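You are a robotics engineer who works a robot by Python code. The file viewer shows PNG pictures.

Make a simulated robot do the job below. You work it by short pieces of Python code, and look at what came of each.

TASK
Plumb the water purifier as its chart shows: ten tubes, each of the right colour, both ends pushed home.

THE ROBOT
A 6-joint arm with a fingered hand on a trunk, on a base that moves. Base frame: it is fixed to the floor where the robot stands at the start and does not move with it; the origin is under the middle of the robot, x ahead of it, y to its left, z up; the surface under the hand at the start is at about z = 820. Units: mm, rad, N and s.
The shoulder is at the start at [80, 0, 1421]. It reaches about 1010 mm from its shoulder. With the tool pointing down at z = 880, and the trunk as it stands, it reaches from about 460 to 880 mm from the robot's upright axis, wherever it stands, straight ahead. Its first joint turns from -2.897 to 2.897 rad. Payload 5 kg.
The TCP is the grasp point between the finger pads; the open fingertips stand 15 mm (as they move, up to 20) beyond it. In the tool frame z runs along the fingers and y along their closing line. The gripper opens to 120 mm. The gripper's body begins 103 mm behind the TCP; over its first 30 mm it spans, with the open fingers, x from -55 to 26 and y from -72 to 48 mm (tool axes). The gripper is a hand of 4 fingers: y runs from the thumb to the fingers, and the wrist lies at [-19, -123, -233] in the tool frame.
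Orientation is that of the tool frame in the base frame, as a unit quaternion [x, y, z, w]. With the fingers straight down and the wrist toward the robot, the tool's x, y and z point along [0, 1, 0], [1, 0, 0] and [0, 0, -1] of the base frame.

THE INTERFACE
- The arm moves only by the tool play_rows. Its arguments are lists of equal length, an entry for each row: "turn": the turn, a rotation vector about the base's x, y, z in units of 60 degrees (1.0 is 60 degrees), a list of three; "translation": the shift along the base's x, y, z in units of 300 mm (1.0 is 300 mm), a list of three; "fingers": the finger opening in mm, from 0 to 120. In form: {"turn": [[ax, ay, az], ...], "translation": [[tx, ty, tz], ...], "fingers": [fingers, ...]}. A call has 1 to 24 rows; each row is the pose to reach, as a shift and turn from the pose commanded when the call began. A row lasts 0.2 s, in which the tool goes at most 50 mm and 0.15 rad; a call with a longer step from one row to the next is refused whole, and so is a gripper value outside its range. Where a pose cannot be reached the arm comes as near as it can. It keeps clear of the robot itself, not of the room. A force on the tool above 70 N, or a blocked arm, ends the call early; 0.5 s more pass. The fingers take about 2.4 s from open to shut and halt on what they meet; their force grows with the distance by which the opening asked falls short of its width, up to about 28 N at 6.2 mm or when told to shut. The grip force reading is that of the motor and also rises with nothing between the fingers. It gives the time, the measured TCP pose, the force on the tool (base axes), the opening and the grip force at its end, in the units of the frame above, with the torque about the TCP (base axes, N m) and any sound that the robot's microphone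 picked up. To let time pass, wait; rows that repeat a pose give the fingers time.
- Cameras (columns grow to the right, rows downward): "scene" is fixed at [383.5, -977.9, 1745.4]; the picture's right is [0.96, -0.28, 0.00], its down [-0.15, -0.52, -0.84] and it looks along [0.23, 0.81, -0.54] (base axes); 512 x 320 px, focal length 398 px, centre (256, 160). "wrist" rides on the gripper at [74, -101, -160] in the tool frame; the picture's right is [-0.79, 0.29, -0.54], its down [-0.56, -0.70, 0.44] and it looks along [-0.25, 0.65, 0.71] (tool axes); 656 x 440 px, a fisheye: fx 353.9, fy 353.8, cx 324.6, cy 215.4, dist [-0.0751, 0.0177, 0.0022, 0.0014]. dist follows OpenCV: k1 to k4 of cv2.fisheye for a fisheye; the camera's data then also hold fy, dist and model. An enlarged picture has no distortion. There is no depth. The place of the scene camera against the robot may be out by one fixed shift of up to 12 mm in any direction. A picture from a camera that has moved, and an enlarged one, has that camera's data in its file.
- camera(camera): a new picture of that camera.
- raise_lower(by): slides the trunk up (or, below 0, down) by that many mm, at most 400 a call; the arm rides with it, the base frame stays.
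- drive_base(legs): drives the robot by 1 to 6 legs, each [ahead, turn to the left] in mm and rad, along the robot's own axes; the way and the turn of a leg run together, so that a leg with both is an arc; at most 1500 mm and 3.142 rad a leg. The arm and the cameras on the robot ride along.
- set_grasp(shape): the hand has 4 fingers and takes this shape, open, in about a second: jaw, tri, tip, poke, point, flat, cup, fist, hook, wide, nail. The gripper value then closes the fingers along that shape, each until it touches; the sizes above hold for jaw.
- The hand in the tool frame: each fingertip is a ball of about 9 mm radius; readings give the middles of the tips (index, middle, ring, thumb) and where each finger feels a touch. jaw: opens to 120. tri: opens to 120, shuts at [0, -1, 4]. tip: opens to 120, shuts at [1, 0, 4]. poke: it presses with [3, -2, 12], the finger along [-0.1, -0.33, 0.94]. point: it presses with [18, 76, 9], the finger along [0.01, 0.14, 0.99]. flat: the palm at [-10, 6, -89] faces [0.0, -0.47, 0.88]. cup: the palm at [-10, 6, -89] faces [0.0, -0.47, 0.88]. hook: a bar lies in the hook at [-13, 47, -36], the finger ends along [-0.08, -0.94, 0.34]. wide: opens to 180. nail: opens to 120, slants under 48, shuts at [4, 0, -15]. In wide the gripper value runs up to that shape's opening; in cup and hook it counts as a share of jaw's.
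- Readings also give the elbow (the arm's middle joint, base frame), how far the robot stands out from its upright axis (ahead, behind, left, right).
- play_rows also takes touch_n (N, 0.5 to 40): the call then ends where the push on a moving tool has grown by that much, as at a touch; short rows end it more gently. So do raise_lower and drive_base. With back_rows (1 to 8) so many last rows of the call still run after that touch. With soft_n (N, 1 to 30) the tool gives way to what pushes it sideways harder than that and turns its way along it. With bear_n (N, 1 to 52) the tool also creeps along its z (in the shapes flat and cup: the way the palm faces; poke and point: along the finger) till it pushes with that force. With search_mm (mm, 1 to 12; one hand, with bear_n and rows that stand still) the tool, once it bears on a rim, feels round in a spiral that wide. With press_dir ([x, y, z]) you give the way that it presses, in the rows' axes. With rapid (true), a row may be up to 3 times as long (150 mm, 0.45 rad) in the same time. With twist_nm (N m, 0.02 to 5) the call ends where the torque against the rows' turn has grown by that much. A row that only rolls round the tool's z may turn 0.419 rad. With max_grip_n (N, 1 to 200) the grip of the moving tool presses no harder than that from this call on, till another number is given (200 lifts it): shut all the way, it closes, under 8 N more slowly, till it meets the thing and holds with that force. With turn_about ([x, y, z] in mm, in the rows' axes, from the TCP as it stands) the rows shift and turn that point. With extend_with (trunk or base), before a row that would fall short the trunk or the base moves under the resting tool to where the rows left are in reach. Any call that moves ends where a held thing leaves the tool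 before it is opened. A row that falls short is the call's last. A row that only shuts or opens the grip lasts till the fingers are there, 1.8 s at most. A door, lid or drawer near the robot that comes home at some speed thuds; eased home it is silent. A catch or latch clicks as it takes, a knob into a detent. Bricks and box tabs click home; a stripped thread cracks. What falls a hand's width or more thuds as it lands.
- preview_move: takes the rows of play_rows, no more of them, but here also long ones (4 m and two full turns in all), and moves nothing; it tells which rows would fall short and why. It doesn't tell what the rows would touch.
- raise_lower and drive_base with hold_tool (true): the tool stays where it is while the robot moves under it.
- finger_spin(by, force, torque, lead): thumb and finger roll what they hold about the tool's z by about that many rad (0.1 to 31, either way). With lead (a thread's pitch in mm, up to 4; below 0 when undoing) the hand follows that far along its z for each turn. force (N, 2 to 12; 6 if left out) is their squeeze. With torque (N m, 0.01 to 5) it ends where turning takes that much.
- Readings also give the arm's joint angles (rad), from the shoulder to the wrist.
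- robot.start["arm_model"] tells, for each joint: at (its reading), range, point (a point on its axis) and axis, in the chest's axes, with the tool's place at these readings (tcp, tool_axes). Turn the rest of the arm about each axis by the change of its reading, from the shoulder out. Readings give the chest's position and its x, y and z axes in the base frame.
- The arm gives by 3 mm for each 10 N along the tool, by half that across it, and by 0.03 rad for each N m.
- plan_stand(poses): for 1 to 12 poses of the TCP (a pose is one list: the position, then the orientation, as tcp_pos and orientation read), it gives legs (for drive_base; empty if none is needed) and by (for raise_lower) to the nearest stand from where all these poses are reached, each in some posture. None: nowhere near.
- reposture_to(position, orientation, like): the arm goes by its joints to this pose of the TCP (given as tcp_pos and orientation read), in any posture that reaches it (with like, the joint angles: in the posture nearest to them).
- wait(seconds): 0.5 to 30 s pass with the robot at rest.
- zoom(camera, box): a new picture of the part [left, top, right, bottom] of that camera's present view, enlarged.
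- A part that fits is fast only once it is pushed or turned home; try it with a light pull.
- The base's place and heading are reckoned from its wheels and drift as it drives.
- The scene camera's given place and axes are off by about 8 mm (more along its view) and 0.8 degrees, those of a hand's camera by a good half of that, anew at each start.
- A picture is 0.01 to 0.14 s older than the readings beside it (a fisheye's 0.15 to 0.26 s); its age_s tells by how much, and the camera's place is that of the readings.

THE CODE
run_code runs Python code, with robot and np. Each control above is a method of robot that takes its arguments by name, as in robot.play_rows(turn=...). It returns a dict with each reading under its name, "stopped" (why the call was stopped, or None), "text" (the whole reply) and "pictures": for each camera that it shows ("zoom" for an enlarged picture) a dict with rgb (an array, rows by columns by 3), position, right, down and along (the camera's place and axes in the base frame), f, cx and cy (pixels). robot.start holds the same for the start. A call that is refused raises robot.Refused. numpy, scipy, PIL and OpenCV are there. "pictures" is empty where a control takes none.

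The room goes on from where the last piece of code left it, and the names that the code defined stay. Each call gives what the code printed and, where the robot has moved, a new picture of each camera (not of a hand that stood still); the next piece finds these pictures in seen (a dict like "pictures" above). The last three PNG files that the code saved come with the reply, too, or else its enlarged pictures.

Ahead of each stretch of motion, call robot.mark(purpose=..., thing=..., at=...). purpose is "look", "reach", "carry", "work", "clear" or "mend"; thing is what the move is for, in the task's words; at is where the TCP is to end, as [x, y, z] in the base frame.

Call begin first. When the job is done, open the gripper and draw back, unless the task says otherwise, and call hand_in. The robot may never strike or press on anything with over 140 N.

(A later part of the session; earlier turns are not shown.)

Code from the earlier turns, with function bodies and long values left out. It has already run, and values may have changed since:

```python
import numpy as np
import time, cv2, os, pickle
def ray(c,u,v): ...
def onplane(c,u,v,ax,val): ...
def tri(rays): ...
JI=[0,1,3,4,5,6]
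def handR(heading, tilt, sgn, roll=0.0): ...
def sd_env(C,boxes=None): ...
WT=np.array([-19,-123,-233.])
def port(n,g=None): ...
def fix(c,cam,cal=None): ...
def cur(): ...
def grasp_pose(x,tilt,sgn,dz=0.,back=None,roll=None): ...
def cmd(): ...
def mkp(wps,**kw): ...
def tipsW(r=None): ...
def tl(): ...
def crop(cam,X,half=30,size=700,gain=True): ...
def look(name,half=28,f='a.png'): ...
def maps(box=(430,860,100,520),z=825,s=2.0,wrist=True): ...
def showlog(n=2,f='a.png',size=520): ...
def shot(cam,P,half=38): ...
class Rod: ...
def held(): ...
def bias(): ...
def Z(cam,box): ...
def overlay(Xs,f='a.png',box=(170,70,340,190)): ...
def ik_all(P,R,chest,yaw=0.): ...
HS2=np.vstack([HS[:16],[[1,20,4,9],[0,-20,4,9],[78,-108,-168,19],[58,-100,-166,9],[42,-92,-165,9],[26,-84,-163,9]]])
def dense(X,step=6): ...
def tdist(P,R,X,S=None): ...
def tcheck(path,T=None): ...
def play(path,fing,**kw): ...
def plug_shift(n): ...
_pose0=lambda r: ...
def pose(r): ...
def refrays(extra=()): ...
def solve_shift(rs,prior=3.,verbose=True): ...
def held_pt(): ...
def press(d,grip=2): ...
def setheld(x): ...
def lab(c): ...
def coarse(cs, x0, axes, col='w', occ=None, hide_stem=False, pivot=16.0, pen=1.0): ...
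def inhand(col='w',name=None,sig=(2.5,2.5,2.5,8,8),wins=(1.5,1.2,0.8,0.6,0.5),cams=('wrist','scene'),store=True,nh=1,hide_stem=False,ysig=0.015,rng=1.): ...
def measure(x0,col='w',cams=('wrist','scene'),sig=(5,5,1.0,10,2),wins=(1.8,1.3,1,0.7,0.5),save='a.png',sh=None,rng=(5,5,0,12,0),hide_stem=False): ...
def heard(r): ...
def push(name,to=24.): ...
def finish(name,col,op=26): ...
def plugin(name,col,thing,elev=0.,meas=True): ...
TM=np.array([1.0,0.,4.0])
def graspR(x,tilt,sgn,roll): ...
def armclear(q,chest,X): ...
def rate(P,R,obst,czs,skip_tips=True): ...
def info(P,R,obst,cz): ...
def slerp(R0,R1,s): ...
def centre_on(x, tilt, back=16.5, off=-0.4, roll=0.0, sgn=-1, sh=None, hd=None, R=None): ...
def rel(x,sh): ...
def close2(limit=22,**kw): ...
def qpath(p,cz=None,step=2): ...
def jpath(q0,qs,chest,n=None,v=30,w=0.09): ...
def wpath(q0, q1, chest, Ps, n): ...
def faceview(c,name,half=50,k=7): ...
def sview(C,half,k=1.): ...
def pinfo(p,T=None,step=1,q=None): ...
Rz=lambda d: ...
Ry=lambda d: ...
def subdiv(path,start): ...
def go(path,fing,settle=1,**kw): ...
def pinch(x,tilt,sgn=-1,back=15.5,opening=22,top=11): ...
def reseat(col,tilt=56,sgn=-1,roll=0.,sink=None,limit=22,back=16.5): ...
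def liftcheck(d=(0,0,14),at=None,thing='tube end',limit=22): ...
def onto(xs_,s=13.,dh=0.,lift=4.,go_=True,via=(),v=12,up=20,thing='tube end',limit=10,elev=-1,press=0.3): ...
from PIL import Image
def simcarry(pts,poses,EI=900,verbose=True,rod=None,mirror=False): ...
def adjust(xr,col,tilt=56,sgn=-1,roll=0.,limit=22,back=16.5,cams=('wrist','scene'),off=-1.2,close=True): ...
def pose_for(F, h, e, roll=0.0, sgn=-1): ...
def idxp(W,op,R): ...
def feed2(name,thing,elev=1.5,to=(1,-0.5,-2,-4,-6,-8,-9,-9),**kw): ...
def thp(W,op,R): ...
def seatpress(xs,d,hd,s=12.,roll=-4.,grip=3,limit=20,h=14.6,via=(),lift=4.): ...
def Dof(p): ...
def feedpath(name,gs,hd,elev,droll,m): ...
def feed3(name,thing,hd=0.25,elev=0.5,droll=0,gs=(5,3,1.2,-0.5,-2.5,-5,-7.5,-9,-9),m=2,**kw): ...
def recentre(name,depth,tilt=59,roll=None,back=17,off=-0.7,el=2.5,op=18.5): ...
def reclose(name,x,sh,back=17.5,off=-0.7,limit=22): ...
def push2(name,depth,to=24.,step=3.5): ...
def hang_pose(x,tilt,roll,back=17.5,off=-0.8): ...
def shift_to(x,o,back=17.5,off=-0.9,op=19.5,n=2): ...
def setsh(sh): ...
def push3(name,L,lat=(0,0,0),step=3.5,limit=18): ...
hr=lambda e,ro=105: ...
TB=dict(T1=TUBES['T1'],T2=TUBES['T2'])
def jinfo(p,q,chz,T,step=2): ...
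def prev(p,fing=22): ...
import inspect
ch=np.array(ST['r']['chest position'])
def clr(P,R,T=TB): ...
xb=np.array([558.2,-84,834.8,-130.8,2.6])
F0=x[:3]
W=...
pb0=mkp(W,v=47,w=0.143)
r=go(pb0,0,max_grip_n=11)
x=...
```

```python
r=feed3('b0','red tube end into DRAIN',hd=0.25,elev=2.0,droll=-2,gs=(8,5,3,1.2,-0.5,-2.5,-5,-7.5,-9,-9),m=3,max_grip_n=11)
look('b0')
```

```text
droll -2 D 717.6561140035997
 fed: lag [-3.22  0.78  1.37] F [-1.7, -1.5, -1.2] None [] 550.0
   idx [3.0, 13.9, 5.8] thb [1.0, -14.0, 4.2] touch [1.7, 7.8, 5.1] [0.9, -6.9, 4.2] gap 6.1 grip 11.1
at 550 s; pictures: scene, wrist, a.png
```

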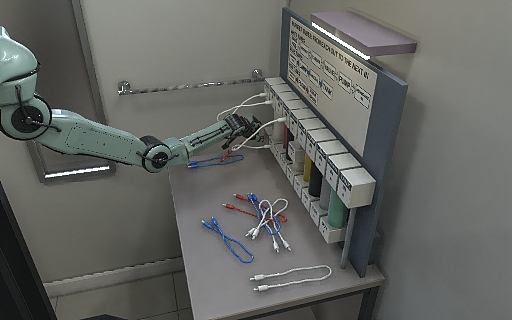

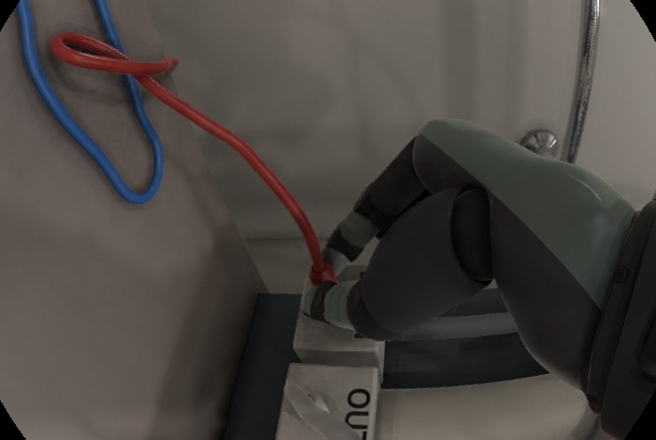

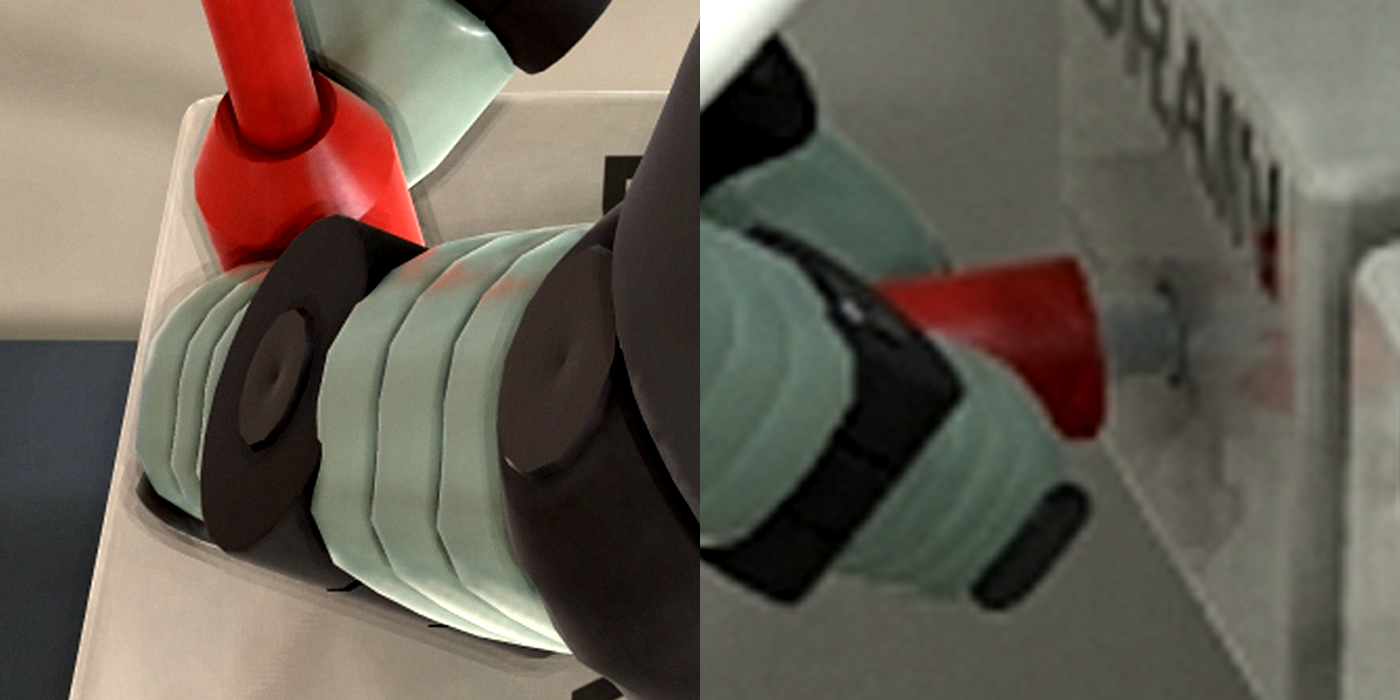

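```python
ok=push3('b0',16,lat=(0,0.3,0.5)); print(ok); look('b0')
```

```text
D 730.769897708076
 push [15.15  2.44 -0.29] F [-17.05  -3.55   0.4 ] None ['heard: snap']
   idx [2.2, 12.6, 4.8] thb [1.0, -14.0, 4.2] touch [2.3, 7.1, 4.7] [1.2, -8.0, 3.8] gap 6.2 grip 17.7
True
at 552 s; pictures: scene, wrist, a.png
```

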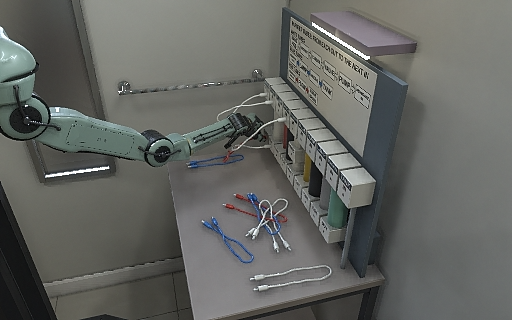

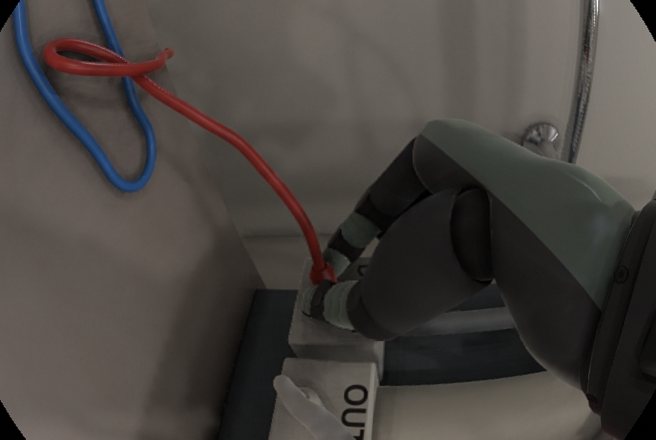

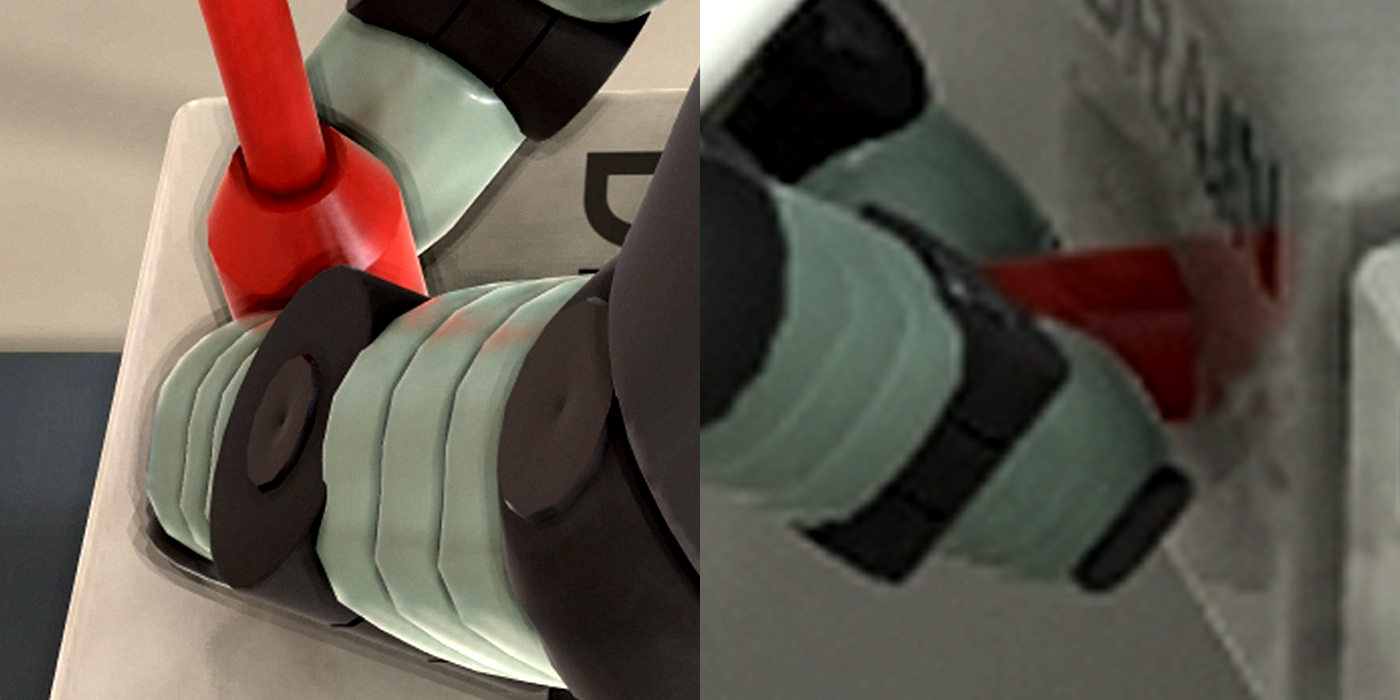

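```python
r=finish('b0','r'); tl()
c=fix(robot.camera(camera='wrist')['pictures']['wrist'],'wrist')
z=fix(Z('wrist',[20,0,220,134]),'wrist'); Image.fromarray(z['rgb']).save('b.png'); CW1=z
Image.fromarray(sview([700,500,860],130,0.7)).save('a.png')
```

```text
pull F [6.31, -1.12, -0.55] moved [-2.2  0.1  0.5]
   idx [1.4, 15.6, 6.2] thb [-0.6, -18.3, 4.5] touch None [0.1, -9.1, 5.5] gap 7.5 grip 0.0
at 554 s; pictures: scene, wrist, b.png, a.png
```

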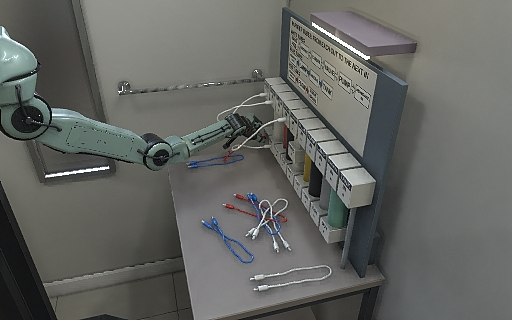

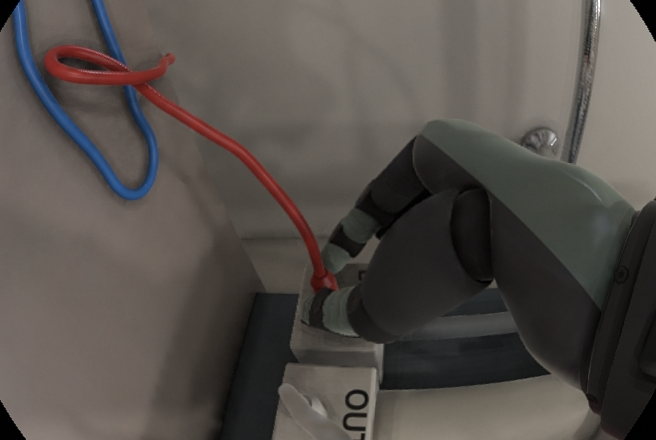

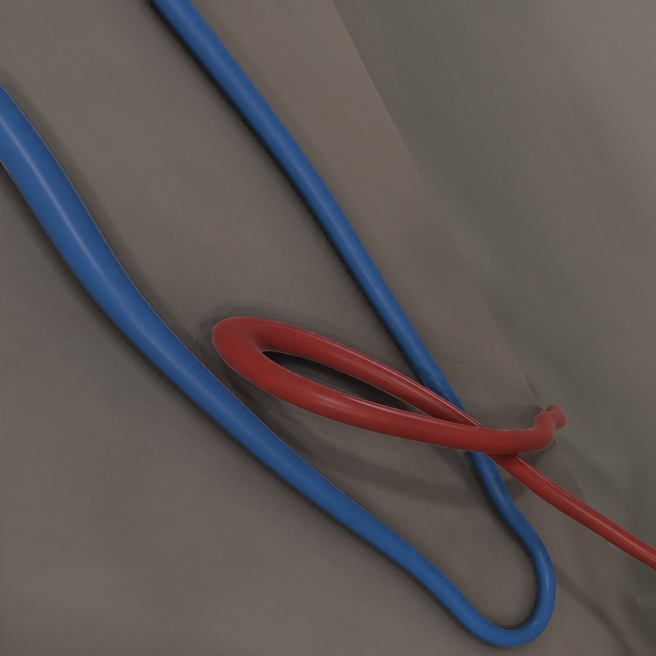

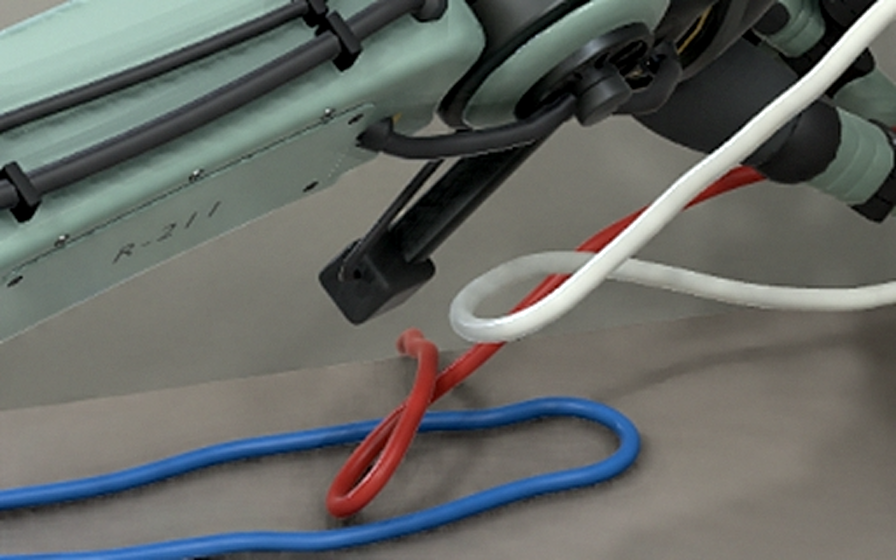

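```python
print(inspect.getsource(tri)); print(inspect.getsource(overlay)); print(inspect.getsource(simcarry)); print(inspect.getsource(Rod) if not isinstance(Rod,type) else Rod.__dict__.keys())
cs_=shot('scene',np.array([700,500,860.]),130); print(cs_['rgb'].shape, CW1['rgb'].shape)
k=2.5*0.7
for nm,w_,s_ in [('U',(225,338),(340,505)),('plug',(553,417),(412,343)),('knee',(540,438),(428,360))]:
    o1,d1=ray(CW1,*w_); o2,d2=ray(cs_,s_[0]/k,s_[1]/k); A=np.c_[d1,-d2]; t=np.linalg.lstsq(A,o2-o1,rcond=None)[0]; print(nm,(o1+t[0]*d1).round(),(o2+t[1]*d2).round())
```

```text
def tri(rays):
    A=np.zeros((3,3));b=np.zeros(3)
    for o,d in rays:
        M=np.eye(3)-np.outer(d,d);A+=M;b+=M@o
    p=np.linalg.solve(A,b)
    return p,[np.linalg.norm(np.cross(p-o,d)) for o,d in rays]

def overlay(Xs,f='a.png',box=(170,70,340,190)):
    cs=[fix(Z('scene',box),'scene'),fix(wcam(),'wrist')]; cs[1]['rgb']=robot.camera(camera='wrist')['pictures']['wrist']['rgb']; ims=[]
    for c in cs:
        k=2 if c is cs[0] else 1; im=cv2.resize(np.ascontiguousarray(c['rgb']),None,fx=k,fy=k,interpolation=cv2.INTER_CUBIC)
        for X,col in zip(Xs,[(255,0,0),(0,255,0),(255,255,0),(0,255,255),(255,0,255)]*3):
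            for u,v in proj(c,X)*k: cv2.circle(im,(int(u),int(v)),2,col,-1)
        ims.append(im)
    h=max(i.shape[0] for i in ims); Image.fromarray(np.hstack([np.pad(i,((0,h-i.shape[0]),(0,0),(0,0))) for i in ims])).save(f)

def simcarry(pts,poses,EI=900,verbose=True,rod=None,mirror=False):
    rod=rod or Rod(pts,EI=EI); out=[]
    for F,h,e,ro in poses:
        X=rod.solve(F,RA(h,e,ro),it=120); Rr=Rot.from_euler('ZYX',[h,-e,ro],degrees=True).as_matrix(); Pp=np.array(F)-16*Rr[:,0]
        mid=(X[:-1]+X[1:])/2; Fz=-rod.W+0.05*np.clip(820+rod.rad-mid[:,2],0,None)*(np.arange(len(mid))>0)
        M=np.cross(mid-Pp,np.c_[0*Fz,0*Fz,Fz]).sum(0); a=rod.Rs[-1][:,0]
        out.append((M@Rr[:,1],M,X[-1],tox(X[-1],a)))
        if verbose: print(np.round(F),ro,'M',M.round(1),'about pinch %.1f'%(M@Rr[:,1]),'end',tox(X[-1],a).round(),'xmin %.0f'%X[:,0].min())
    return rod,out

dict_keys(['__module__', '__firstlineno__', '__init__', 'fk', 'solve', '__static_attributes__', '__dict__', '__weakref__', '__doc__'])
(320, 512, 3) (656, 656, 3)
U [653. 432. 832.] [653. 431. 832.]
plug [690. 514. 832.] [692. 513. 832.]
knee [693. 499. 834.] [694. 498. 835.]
at 554 s; pictures: 1556_zoom.png
```

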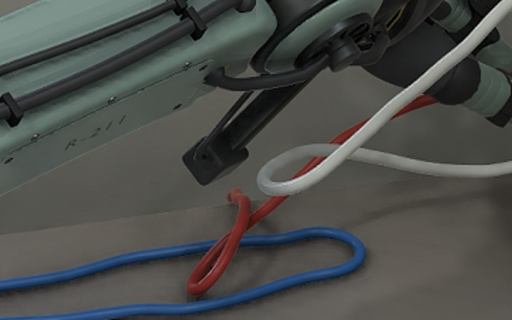

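```python
z=fix(Z('wrist',[140,30,200,90]),'wrist'); print(z['f'],z['rgb'].shape,z['position'])
im=z['rgb'].astype(np.float32); Image.fromarray(np.clip(im*1.8,0,255).astype(np.uint8)).save('b.png'); CW2=z
o1,d1=ray(CW1,553,417); print(o1,d1,CW1['f'],[(t,(o1+t*d1).round()) for t in (250,300,350,400)])
Pc,Rc=cmd()
W=[pose_for(port('b0')-[22,-1,-1],0,2,9),pose_for([770,466,895],-6,6,15),pose_for([690,466,900],-5,9,12)]
pr=mkp(W,v=25,w=0.1); pinfo(pr,TB)
```

```text
2269.4 (656, 656, 3) [656.34 338.65 953.9 ]
[656.34 338.65 953.9 ] [ 0.16  0.81 -0.56] 478.1 [(250, array([696., 541., 813.])), (300, array([704., 582., 785.])), (350, array([711., 623., 757.])), (400, array([719., 663., 729.]))]
0  [818. 458. 914.] [-0.48  0.81  0.82  0.62 -0.68 -1.61] arm 124 env 17 T1 7 T2 14
1  [802. 458. 913.] [-0.49  0.75  0.94  0.56 -0.69 -1.54] arm 144 env 33 T1 -5 T2 21
2  [781. 460. 908.] [-0.52  0.66  1.06  0.5  -0.66 -1.46] arm 170 env 55 T1 -17 T2 22
3  [759. 464. 902.] [-0.55  0.59  1.15  0.44 -0.61 -1.38] arm 153 env 65 T1 -20 T2 29
4  [737. 466. 899.] [-0.58  0.52  1.23  0.37 -0.59 -1.3 ] arm 141 env 62 T1 -14
5  [715. 466. 899.] [-0.61  0.47  1.32  0.3  -0.61 -1.25] arm 138 env 63 T1 -4
6  [692. 466. 901.] [-0.63  0.42  1.4   0.24 -0.63 -1.2 ] arm 136 env 65 T1 11
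7  [676. 466. 901.] [-0.66  0.39  1.46  0.2  -0.65 -1.17] arm 136 env 66 T1 25
8  [670. 466. 902.] [-0.66  0.38  1.48  0.18 -0.66 -1.16] arm 136 env 66
at 554 s; pictures: b.png
```

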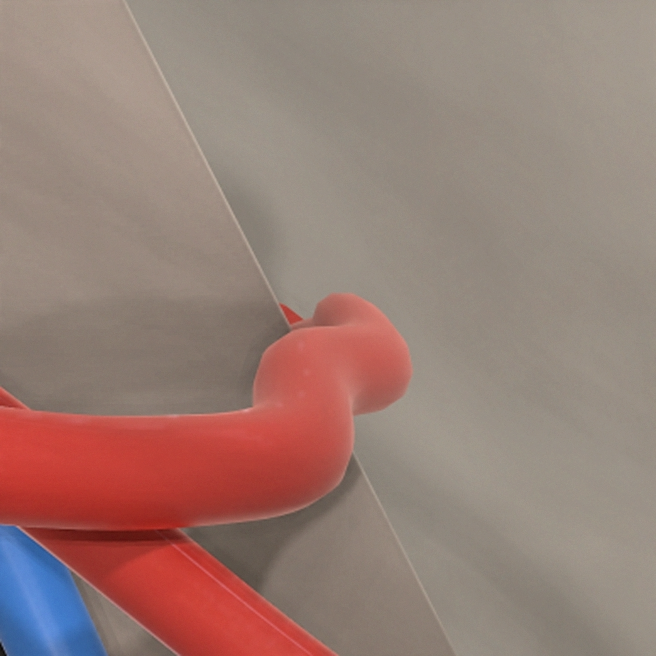

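```python
Rh=handR(-105,-8,-1,0)
print(Rh.round(2),[q[JI] for q in ik_all(np.array([690,500,835.]),Rh,ch)])
for tilt in (-20,-10,0,10):
    for roll in (-20,-10,0,10,20):
        R=handR(-105,tilt,-1,roll); P=np.array([692,500,836.]); print(tilt,roll,(P+R@WT).round(),'D %.0f'%Dof([(P,R)]),clr(P,R),'env %.0f'%(sd_env(HS2[16:,:3]@R.T+P)-HS2[16:,3]).min(),'%.0f'%(sd_env(HS2[11:16,:3]@R.T+P)-HS2[11:16,3]).min())
W=[pose_for(port('b0')-[22,-1,-1],0,2,10),pose_for([785,466,890],-8,8,20),pose_for([720,470,885],-10,12,20)]
pr=mkp(W,v=25,w=0.1); pinfo(pr,TB)
```

```text
[[ 0.26  0.97  0.04]
 [ 0.96 -0.26  0.13]
 [ 0.14  0.   -0.99]] [array([-0.79,  0.89,  0.66, -0.54, -1.14,  1.23]), array([-0.79,  0.89,  0.66,  2.6 ,  1.14, -1.91])]
-20 -20 [ 625.  417. 1078.] D 735 [-25, 49] env -3 65
-20 -10 [ 585.  428. 1067.] D 716 [-8, 60] env 0 71
-20 0 [ 548.  438. 1048.] D 704 [15, 70] env 3 74
-20 10 [ 514.  447. 1024.] D 698 [41, 79] env -0 74
-20 20 [485. 455. 994.] D 700 [48, 90] env -3 72
-10 -20 [ 640.  453. 1091.] D 762 [-8, 58] env -3 72
-10 -10 [ 598.  464. 1080.] D 742 [8, 67] env -0 78
-10 0 [ 558.  475. 1062.] D 729 [27, 77] env 3 77
-10 10 [ 522.  484. 1037.] D 722 [47, 88] env -0 79
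-10 20 [ 490.  493. 1006.] D 722 [52, 100] env -4 79
0 -20 [ 652.  491. 1097.] D 792 [16, 66] env -4 53
0 -10 [ 609.  503. 1087.] D 772 [31, 76] env -0 43
0 0 [ 568.  513. 1069.] D 759 [48, 88] env 3 38
0 10 [ 531.  523. 1044.] D 751 [56, 100] env -0 43
0 20 [ 498.  532. 1013.] D 752 [62, 111] env -4 59
10 -20 [ 663.  530. 1097.] D 825 [42, 77] env -4 14
10 -10 [ 620.  542. 1087.] D 806 [56, 88] env -1 5
10 0 [ 579.  553. 1069.] D 792 [66, 101] env 3 4
10 10 [ 542.  563. 1044.] D 786 [70, 109] env -0 16
10 20 [ 509.  572. 1013.] D 786 [76, 115] env -4 26
0  [817. 458. 914.] [-0.48  0.81  0.83  0.63 -0.68 -1.61] arm 125 env 18 T1 7 T2 13
1  [802. 458. 912.] [-0.49  0.74  0.94  0.6  -0.66 -1.56] arm 147 env 33 T1 -3 T2 16
2  [785. 461. 904.] [-0.51  0.65  1.03  0.58 -0.58 -1.51] arm 162 env 50 T1 -9 T2 8
3  [768. 465. 895.] [-0.55  0.58  1.09  0.56 -0.47 -1.47] arm 137 env 58 T1 -5 T2 15
4  [748. 468. 890.] [-0.58  0.51  1.15  0.49 -0.4  -1.39] arm 122 env 52 T1 3
5  [725. 470. 888.] [-0.61  0.45  1.23  0.37 -0.38 -1.28] arm 114 env 46 T1 16
6  [707. 471. 886.] [-0.64  0.41  1.29  0.27 -0.37 -1.19] arm 108 env 40 T1 29
7  [700. 472. 885.] [-0.65  0.39  1.31  0.22 -0.36 -1.16] arm 106 env 38
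at 554 s; pictures: none, as the robot has not moved
```

```python
Rh=handR(-103,-10,-1,5)
W=[pose_for(port('b0')-[22,-1,-1],0,2,10)+(0.5,),pose_for([785,466,890],-8,8,20)+(0.6,),pose_for([715,470,888],-12,12,20)+(0.7,)]
R1=slerp(W[-1][1],Rh,0.5)
W+=[(np.array([670,480,890.]),R1),(np.array([680,492,880.]),Rh)]
pr=mkp(W,v=42,w=0.14); pinfo(pr,TB); print(Dof(pr))
```

```text
0  [818. 458. 914.] [-0.47  0.81  0.82  0.63 -0.68 -1.62] arm 124 env 17 T1 7 T2 13
1  [804. 458. 913.] [-0.49  0.75  0.92  0.6  -0.67 -1.56] arm 143 env 31 T1 -2 T2 17
2  [789. 460. 907.] [-0.51  0.67  1.01  0.58 -0.61 -1.52] arm 169 env 46 T1 -8 T2 10
3  [776. 464. 898.] [-0.53  0.61  1.06  0.57 -0.51 -1.49] arm 146 env 59 T1 -7 T2 9
4  [757. 467. 893.] [-0.57  0.54  1.13  0.51 -0.42 -1.41] arm 128 env 55 T1 -2 T2 28
5  [731. 469. 890.] [-0.61  0.47  1.22  0.34 -0.39 -1.25] arm 118 env 50 T1 11
6  [706. 471. 889.] [-0.66  0.41  1.3   0.12 -0.38 -1.03] arm 112 env 45 T1 27
7  [693. 473. 888.] [-0.7   0.39  1.33 -0.14 -0.39 -0.72] arm 111 env 48 
8  [688. 474. 889.] [-0.73  0.4   1.34 -0.36 -0.45 -0.4 ] arm 116 env 49 
9  [684. 476. 889.] [-0.76  0.41  1.34 -0.51 -0.53 -0.14] arm 123 env 48 
10  [680. 477. 889.] [-0.78  0.43  1.34 -0.6  -0.61  0.06] arm 131 env 48 
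11  [677. 478. 890.] [-0.8   0.45  1.33 -0.66 -0.71  0.22] arm 139 env 48 
12  [673. 479. 890.] [-0.82  0.48  1.32 -0.69 -0.8   0.36] arm 147 env 48 
13  [671. 481. 889.] [-0.83  0.51  1.3  -0.71 -0.88  0.48] arm 140 env 48 T1 29
14  [672. 482. 888.] [-0.84  0.54  1.26 -0.71 -0.96  0.6 ] arm 127 env 47 T1 25
15  [674. 484. 886.] [-0.84  0.59  1.22 -0.69 -1.03  0.71] arm 115 env 46 T1 22
16  [675. 486. 885.] [-0.83  0.63  1.17 -0.67 -1.09  0.81] arm 104 env 46 T1 18
17  [677. 488. 883.] [-0.83  0.67  1.12 -0.64 -1.15  0.91] arm 96 env 45 T1 14
18  [678. 490. 882.] [-0.82  0.71  1.07 -0.6  -1.21  1.01] arm 89 env 45 T1 11
19  [680. 491. 880.] [-0.81  0.74  1.03 -0.57 -1.24  1.09] arm 86 env 45 T1 8
20  [680. 492. 880.] [-0.8   0.75  1.01 -0.56 -1.25  1.12] arm 85 env 45 T1 8
716.1755475418562
at 554 s; pictures: none, as the robot has not moved
```

```python
Rh=handR(-103,-7,-1,10)
W=[pose_for(port('b0')-[22,-1,-1],0,2,10)+(0.5,),pose_for([785,466,890],-8,8,20)+(0.6,),pose_for([715,470,888],-12,12,20)+(0.7,)]
R1=slerp(W[-1][1],Rh,0.5)
W+=[(np.array([665,480,890.]),R1),(np.array([674,494,878.]),Rh)]
pr=mkp(W,v=42,w=0.14); tcheck(pr,TB); print(Dof(pr))
robot.mark(purpose='clear',thing='red tube end in DRAIN',at=W[2][0].round().tolist())
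r=play(pr[:7],28); print(r['stopped']); tl()
if not r['stopped']:
    robot.mark(purpose='mend',thing='red tube hanging over the table edge',at=[690,500,838])
    r=go(pr[7:],24); print(r['stopped']); tl()
Image.fromarray(sview([700,490,860],110,0.7)).save('a.png')
```

```text
tubes: ['T1 -9 (row 2, ball 12, [ 678.  419. 1019.])', 'T2 7 (row 3, ball 15, [657. 282. 979.])']
715.9198585074882
None
   idx [0.6, 23.8, 4.4] thb [0.4, -23.5, 4.2] touch None None gap 26.4 grip 0.1
None
   idx [0.9, 20.4, 4.9] thb [-0.2, -22.3, 3.4] touch None None gap 23.8 grip 0.1
at 560 s; pictures: scene, wrist, a.png
```

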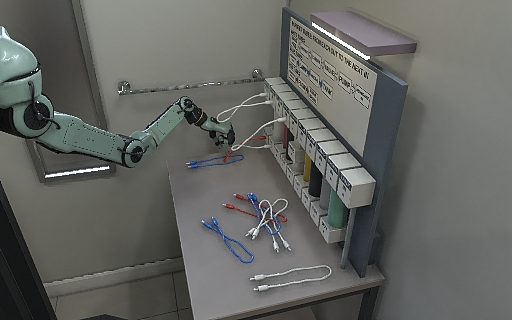

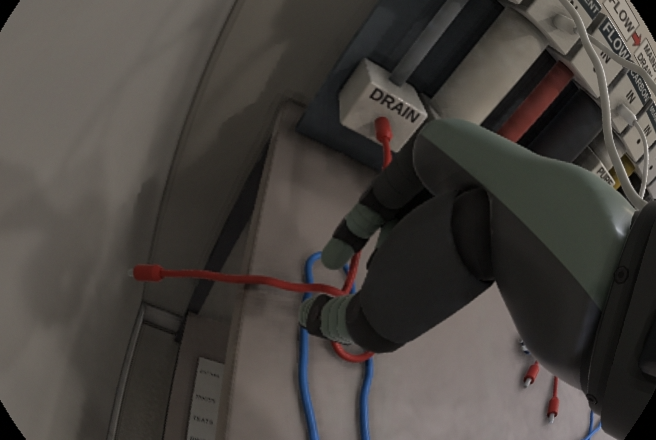

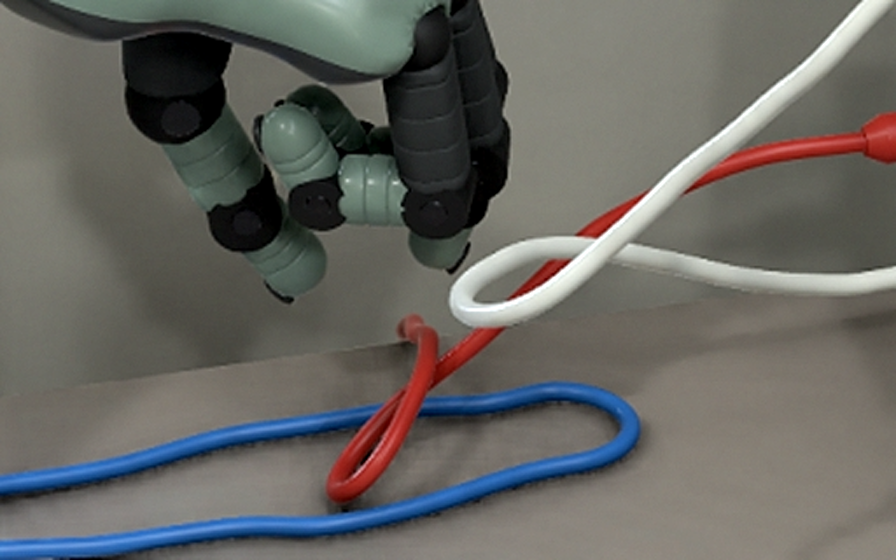

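```python
cw=fix(Z('wrist',[120,160,380,420]),'wrist'); Image.fromarray(np.clip(cw['rgb']*1.6,0,255).astype(np.uint8)).save('b.png')
cs_=shot('scene',np.array([690,480,840.]),45); Image.fromarray(cv2.resize(np.clip(cs_['rgb']*1.4,0,255).astype(np.uint8),None,fx=2,fy=2,interpolation=cv2.INTER_CUBIC)).save('a.png')
def tri2(c1,pts1,c2,pts2,n=60):
    # points of picture 1 against the polyline in picture 2
    pts2=np.array(pts2,float); s=np.r_[0,np.cumsum(np.linalg.norm(np.diff(pts2,axis=0),axis=1))]; Q=np.c_[[np.interp(np.linspace(0,s[-1],n*5),s,pts2[:,j]) for j in (0,1)]].T
    r2=[ray(c2,*q) for q in Q]; out=[]
    for p_ in pts1:
        r1=ray(c1,*p_); b=min((tri([r1,r]) for r in r2),key=lambda t:t[1][0]); out.append(b[0]); print(p_,b[0].round(1),round(b[1][0],1))
    return np.array(out)
```

```text
at 560 s; pictures: b.png, a.png
```

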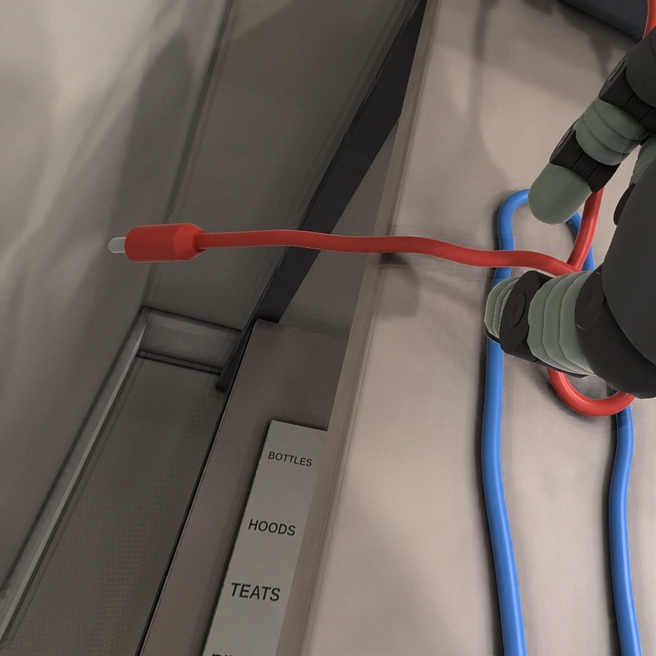

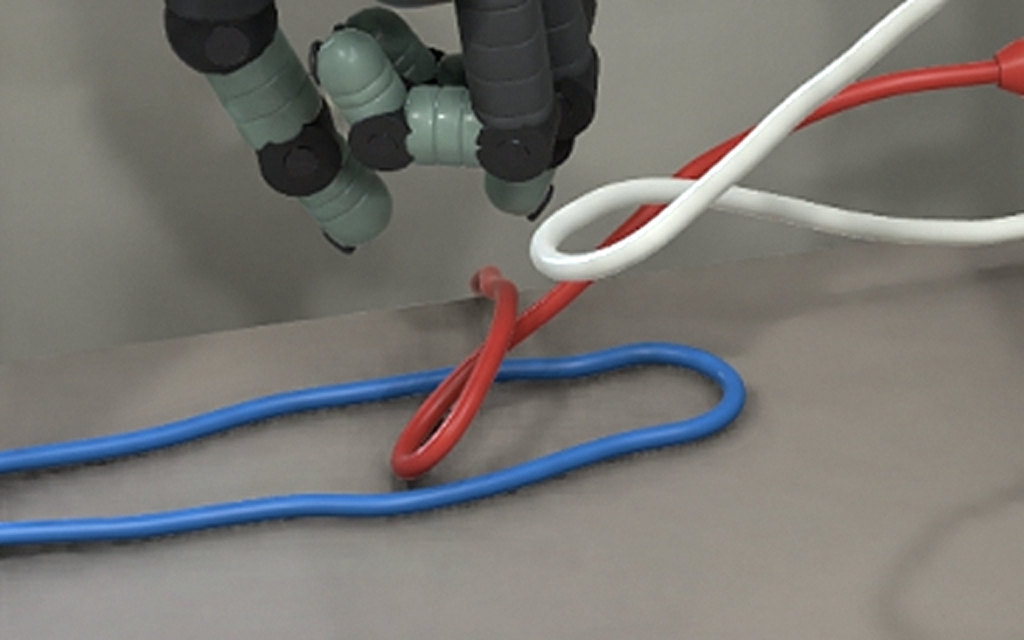

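```python
L2=tri2(cw,[(570,270),(540,261),(505,258),(470,256),(440,249),(415,244),(385,245),(340,243),(290,237),(205,240)],cs_,np.array([(440,452),(475,392),(497,345),(506,300),(497,285),(486,275),(480,285)])/2)
print(onplane(cw,398,250,2,820), cur()[0], tipsW())
```

```text
(570, 270) [686.9 468.  850. ] 0.0
(540, 261) [689.6 478.3 846. ] 0.0
(505, 258) [686.5 492.3 845.3] 0.0
(470, 256) [693.5 499.7 830.6] 0.0
(440, 249) [690.6 512.5 833. ] 0.0
(415, 244) [697.8 518.5 821.3] 0.0
(385, 245) [693.4 529.7 821.3] 0.0
(340, 243) [701.7 542.3 801.8] 0.0
(290, 237) [705.2 559.8 790.6] 0.0
(205, 240) [709.4 588.7 764.5] 0.0
[693.93 524.19 820.  ] [673.1 493.5 876.9] [[693.8  490.18 875.7 ]
 [652.32 498.57 869.74]]
at 560 s; pictures: none, as the robot has not moved
```

```python
DT={n:dense(X) for n,X in TB.items()}
def clr(P,R,D=None): return [round(tdist(P,R,X)[0]) for X in (D or DT).values()]
for hd in (-60,-30,0,30,60,85):
    print('hd',hd,' y:',list(range(460,199,-40)))
    for x_ in (800,760,720,680,640):
        row=[]
        for y_ in range(460,199,-40):
            b=-99
            for tilt in (50,58):
                P,R=grasp_pose([x_,y_,829.5,hd,0],tilt,-1,back=16,roll=2); b=max(b,min(clr(P,R)))
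            row.append(b)
        print('  ',x_,row)
```

```text
hd -60  y: [460, 420, 380, 340, 300, 260, 220]
   800 [105, 67, 30, 8, -8, -20, -9]
   760 [113, 75, 41, 18, 10, -3, 5]
   720 [124, 92, 61, 38, 34, 14, 18]
   680 [133, 107, 83, 63, 53, 36, 30]
   640 [135, 111, 88, 77, 73, 59, 46]
hd -30  y: [460, 420, 380, 340, 300, 260, 220]
   800 [43, 33, 29, 11, -4, 3, 19]
   760 [68, 52, 49, 27, 21, 13, 27]
   720 [89, 76, 69, 51, 43, 30, 34]
   680 [113, 97, 80, 76, 63, 50, 45]
   640 [134, 114, 97, 92, 83, 77, 71]
hd 0  y: [460, 420, 380, 340, 300, 260, 220]
   800 [15, 0, -5, 0, 6, 32, 55]
   760 [43, 36, 19, 18, 23, 32, 47]
   720 [63, 66, 51, 44, 43, 38, 48]
   680 [90, 90, 85, 74, 68, 59, 65]
   640 [117, 112, 105, 99, 90, 85, 91]
hd 30  y: [460, 420, 380, 340, 300, 260, 220]
   800 [-32, -9, 4, 8, 34, 64, 84]
   760 [-35, -6, 11, 24, 33, 53, 71]
   720 [-7, 5, 15, 32, 39, 50, 72]
   680 [29, 35, 40, 51, 61, 67, 86]
   640 [68, 70, 74, 81, 88, 91, 101]
hd 60  y: [460, 420, 380, 340, 300, 260, 220]
   800 [-19, -9, 4, 31, 59, 92, 114]
   760 [-18, 6, 16, 31, 57, 75, 101]
   720 [-12, 8, 25, 34, 47, 69, 97]
   680 [-14, 6, 25, 44, 57, 77, 98]
   640 [-14, 10, 31, 54, 80, 96, 109]
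hd 85  y: [460, 420, 380, 340, 300, 260, 220]
   800 [-25, -6, 19, 42, 73, 107, 139]
   760 [-15, 0, 18, 43, 68, 97, 122]
   720 [-21, 7, 24, 44, 62, 85, 109]
   680 [-14, 6, 29, 42, 58, 84, 106]
   640 [-19, 10, 27, 45, 70, 94, 115]
at 560 s; pictures: none, as the robot has not moved
```

```python
Hc=np.array([691.5,494,839.]); Rh=handR(-99,-6,-1,7); Pg=Hc-Rh@(TM+[0,0,-1.])-bias()
print(Pg,clr(Pg,Rh),bias())
pd=mkp([(Pg+[0,0,18],Rh),(Pg,Rh,0.5)],v=14,w=0.1); pinfo(pd,TB)
def tp(Q,h,t,ro): R=handR(h,t,-1,ro); return np.array(Q,float)-R@TM,R
W=[tp([680,485,856],-99,-8,10),tp([620,440,890],-105,-8,10),tp([570,340,915],-130,-5,8),tp([575,290,900],-155,0,5),tp([595,305,838],-160,0,3)]
pm=mkp(W,v=32,w=0.12,start=pd[-1]); pinfo(pd+pm,TB); print(Dof(pm))
```

```text
[691.96 493.27 841.93] [34, 81] [-1.01 -0.51 -0.07]
0  [676. 494. 876.] [-0.84  0.75  0.98 -0.67 -1.24  1.15] arm 71 env 39 T1 18
1  [683. 494. 869.] [-0.83  0.76  0.94 -0.64 -1.21  1.13] arm 75 env 33 T1 21
2  [689. 493. 861.] [-0.81  0.78  0.89 -0.62 -1.17  1.1 ] arm 80 env 26 T1 26
3  [692. 493. 854.] [-0.8   0.79  0.86 -0.61 -1.15  1.1 ] arm 83 env 19 T1 27
4  [692. 493. 848.] [-0.8   0.79  0.84 -0.61 -1.13  1.11] arm 85 env 13 
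5  [692. 493. 844.] [-0.8   0.79  0.82 -0.62 -1.12  1.12] arm 87 env 8 
6  [692. 493. 842.] [-0.8   0.79  0.82 -0.62 -1.12  1.12] arm 87 env 7 
0  [676. 494. 876.] [-0.84  0.75  0.98 -0.67 -1.24  1.15] arm 71 env 39 T1 18
1  [683. 494. 869.] [-0.83  0.76  0.94 -0.64 -1.21  1.13] arm 75 env 33 T1 21
2  [689. 493. 861.] [-0.81  0.78  0.89 -0.62 -1.17  1.1 ] arm 80 env 26 T1 26
3  [692. 493. 854.] [-0.8   0.79  0.86 -0.61 -1.15  1.1 ] arm 83 env 19 T1 27
4  [692. 493. 848.] [-0.8   0.79  0.84 -0.61 -1.13  1.11] arm 85 env 13 
5  [692. 493. 844.] [-0.8   0.79  0.82 -0.62 -1.12  1.12] arm 87 env 8 
6  [692. 493. 842.] [-0.8   0.79  0.82 -0.62 -1.12  1.12] arm 87 env 7 
7  [687. 489. 849.] [-0.81  0.75  0.91 -0.62 -1.14  1.11] arm 92 env 13 T1 29
8  [671. 477. 863.] [-0.82  0.67  1.09 -0.63 -1.21  1.08] arm 100 env 26 T1 13
9  [649. 461. 877.] [-0.83  0.6   1.25 -0.64 -1.31  1.07] arm 109 env 41 T1 -2
10  [627. 443. 889.] [-0.85  0.55  1.38 -0.66 -1.41  1.08] arm 117 env 53 T1 -5
11  [610. 420. 898.] [-0.86  0.52  1.47 -0.7  -1.52  1.11] arm 123 env 62 T1 7
12  [596. 394. 905.] [-0.87  0.5   1.52 -0.74 -1.63  1.16] arm 128 env 69 T1 18
13  [583. 368. 912.] [-0.87  0.49  1.57 -0.78 -1.75  1.2 ] arm 134 env 76 
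14  [573. 345. 916.] [-0.86  0.49  1.59 -0.82 -1.84  1.25] arm 139 env 80 
15  [570. 328. 915.] [-0.85  0.5   1.57 -0.84 -1.92  1.3 ] arm 139 env 80 
16  [571. 315. 912.] [-0.83  0.53  1.51 -0.84 -1.99  1.37] arm 137 env 76 
17 NO [573. 302. 908.] [-0.8   0.56  1.46 -0.84 -2.01  1.44] arm 137 env 73 
18 NO [576. 295. 897.] [-0.78  0.59  1.38 -0.81 -2.01  1.53] arm 136 env 62 
19 NO [584. 297. 874.] [-0.77  0.62  1.27 -0.76 -2.01  1.63] arm 132 env 39 T1 23
20  [591. 303. 851.] [-0.76  0.64  1.16 -0.72 -2.    1.72] arm 130 env 17 T1 17
21  [594. 305. 842.] [-0.76  0.65  1.12 -0.7  -1.98  1.76] arm 130 env 8 T1 18
705.7105679234492
at 560 s; pictures: none, as the robot has not moved
```

```python
W=[tp([672,487,856],-99,-8,12),tp([605,445,885],-105,-10,12),tp([565,340,912],-128,-14,8),tp([572,292,895],-150,-18,5),tp([595,305,838],-156,-18,3)]
pm=mkp(W,v=32,w=0.12,start=pd[-1]); pinfo(pd+pm,TB,2); print(Dof(pm))
robot.mark(purpose='mend',thing='red tube hanging over the table edge',at=Pg.round().tolist())
r=go(pd,24); tl(); print(r['wrist_force'])
Image.fromarray(np.hstack([crop('wrist',Hc,35),crop('scene',Hc,40)])).save('a.png')
```

```text
0  [676. 494. 876.] [-0.84  0.75  0.98 -0.67 -1.24  1.15] arm 71 env 39 T1 18
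2  [689. 493. 861.] [-0.81  0.78  0.89 -0.62 -1.17  1.1 ] arm 80 env 26 T1 26
4  [692. 493. 848.] [-0.8   0.79  0.84 -0.61 -1.13  1.11] arm 85 env 13 
6  [692. 493. 842.] [-0.8   0.79  0.82 -0.62 -1.12  1.12] arm 87 env 7 
8  [668. 483. 859.] [-0.83  0.66  1.08 -0.65 -1.19  1.11] arm 98 env 22 T1 19
10  [621. 454. 881.] [-0.87  0.52  1.38 -0.68 -1.35  1.11] arm 116 env 44 T1 10
12  [590. 408. 898.] [-0.89  0.43  1.58 -0.73 -1.52  1.18] arm 140 env 61 T1 27
14  [570. 354. 911.] [-0.87  0.38  1.72 -0.77 -1.69  1.28] arm 167 env 75 
16  [566. 318. 908.] [-0.85  0.37  1.74 -0.82 -1.8   1.43] arm 178 env 73 
18  [573. 296. 892.] [-0.82  0.38  1.67 -0.83 -1.86  1.62] arm 178 env 57 
20  [590. 302. 849.] [-0.8   0.42  1.48 -0.79 -1.81  1.8 ] arm 162 env 15 
21  [593. 304. 841.] [-0.8   0.43  1.44 -0.78 -1.8   1.83] arm 157 env 8 
706.4271162773184
   idx [0.9, 20.4, 4.9] thb [-0.2, -22.3, 3.4] touch None None gap 23.8 grip 0.0
[0.2, 0.4, -0.5]
at 561 s; pictures: scene, wrist, a.png
```

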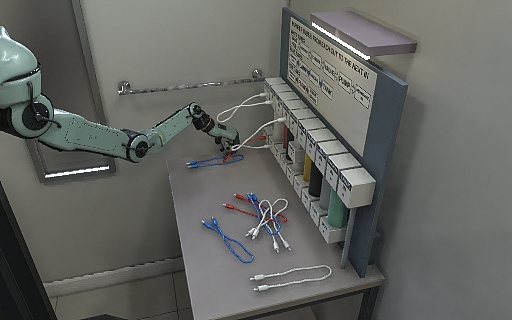

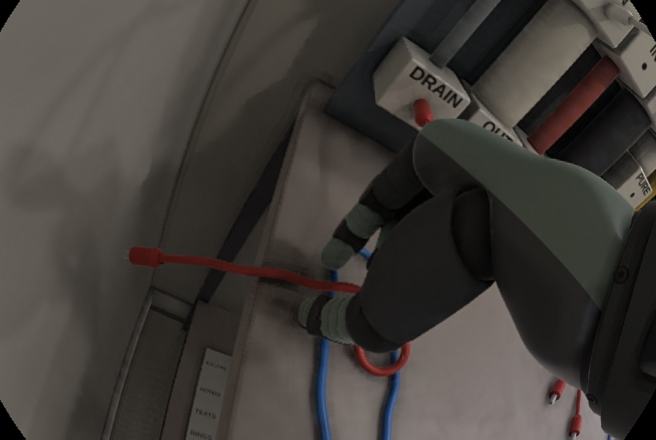

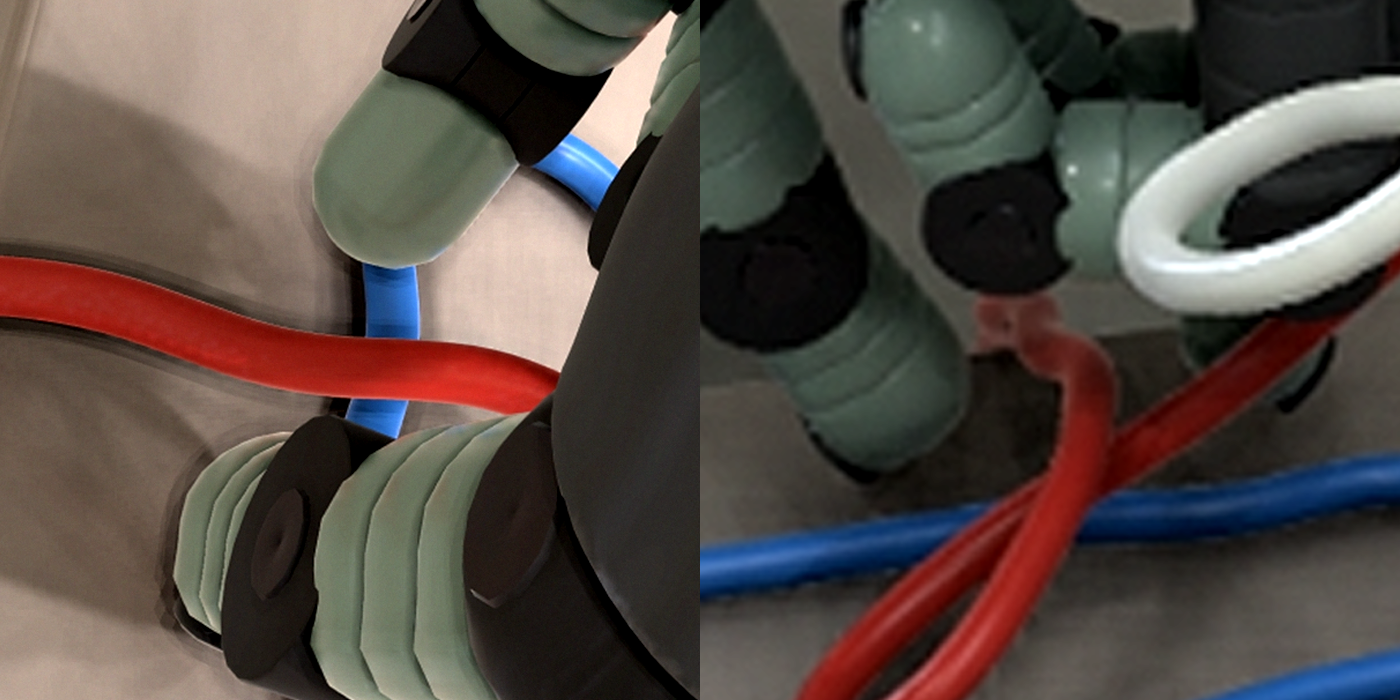

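```python
Pc,Rc=cmd(); r=play([(Pc+[1,0,-3],Rc),(Pc+[1,0,-3],Rc),(Pc+[1,0,-3],Rc)],[20,0,0],max_grip_n=6); tl(); print(r['wrist_force'])
Image.fromarray(np.hstack([crop('wrist',Hc,35),crop('scene',Hc,40)])).save('a.png')
```

```text
idx [2.2, 8.4, 6.3] thb [0.5, -11.3, 5.3] touch None None gap 0.1 grip 6.2
[0.3, -0.3, 0.2]
at 564 s; pictures: scene, wrist, a.png
```

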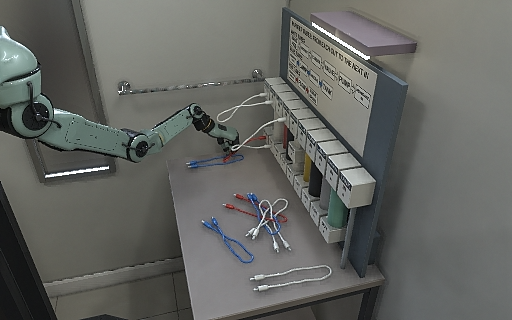

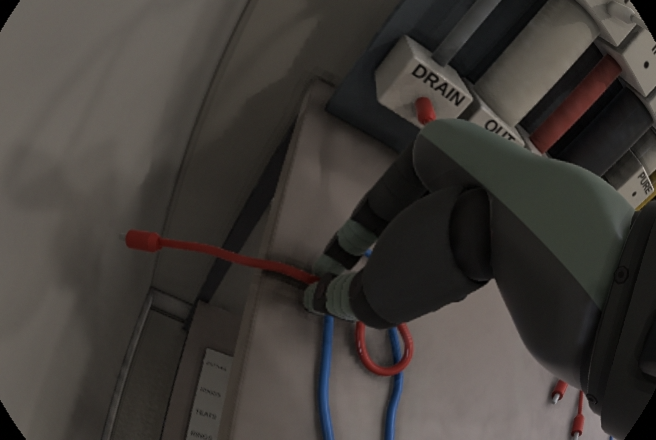

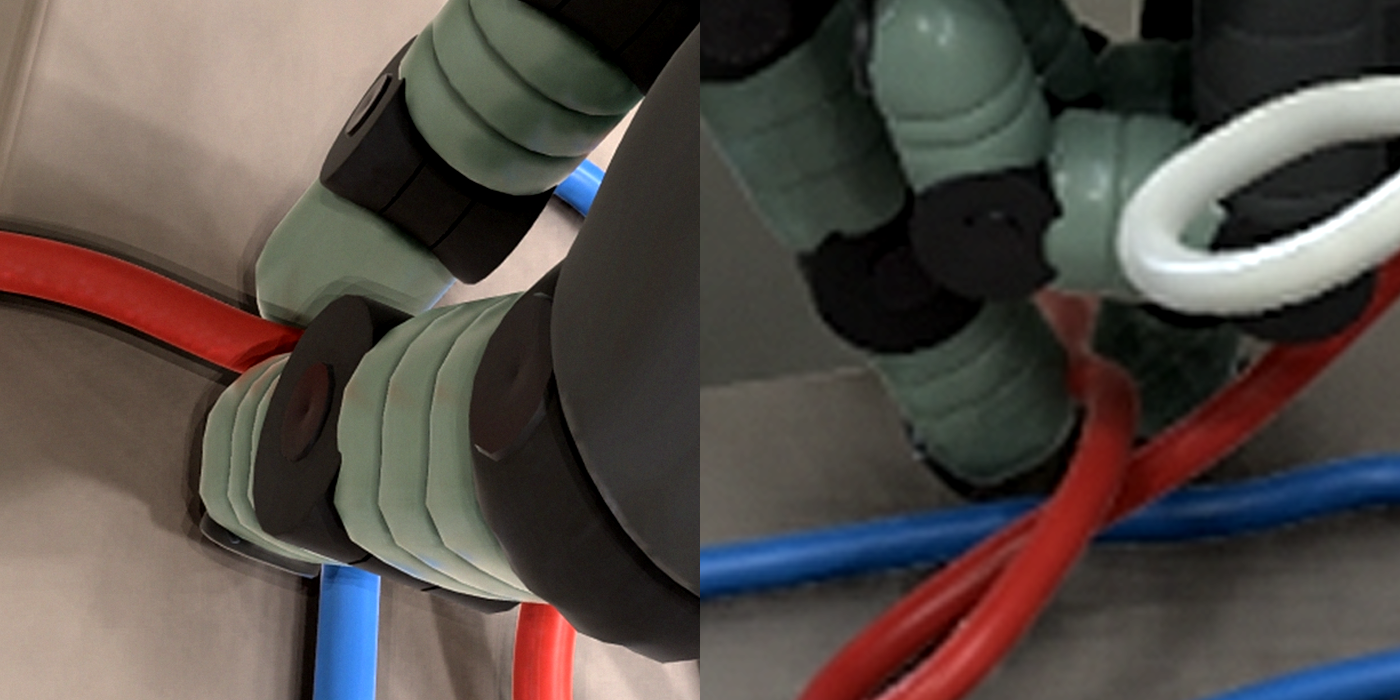

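```python
pm=mkp(W[:2],v=25,w=0.12)
robot.mark(purpose='mend',thing='red tube, drawn back onto the table',at=W[-1][0].round().tolist())
r=go(pm,0,settle=0,max_grip_n=8); tl(); print(r['wrist_force'],r['stopped'],heard(r))
Image.fromarray(sview([680,460,860],120,0.7)).save('a.png')
```

```text
idx [3.0, 6.9, 5.3] thb [-0.2, -11.7, 4.9] touch None None gap 0.1 grip 7.9
[0.3, -0.2, -0.1] None []
at 565 s; pictures: scene, wrist, a.png
```

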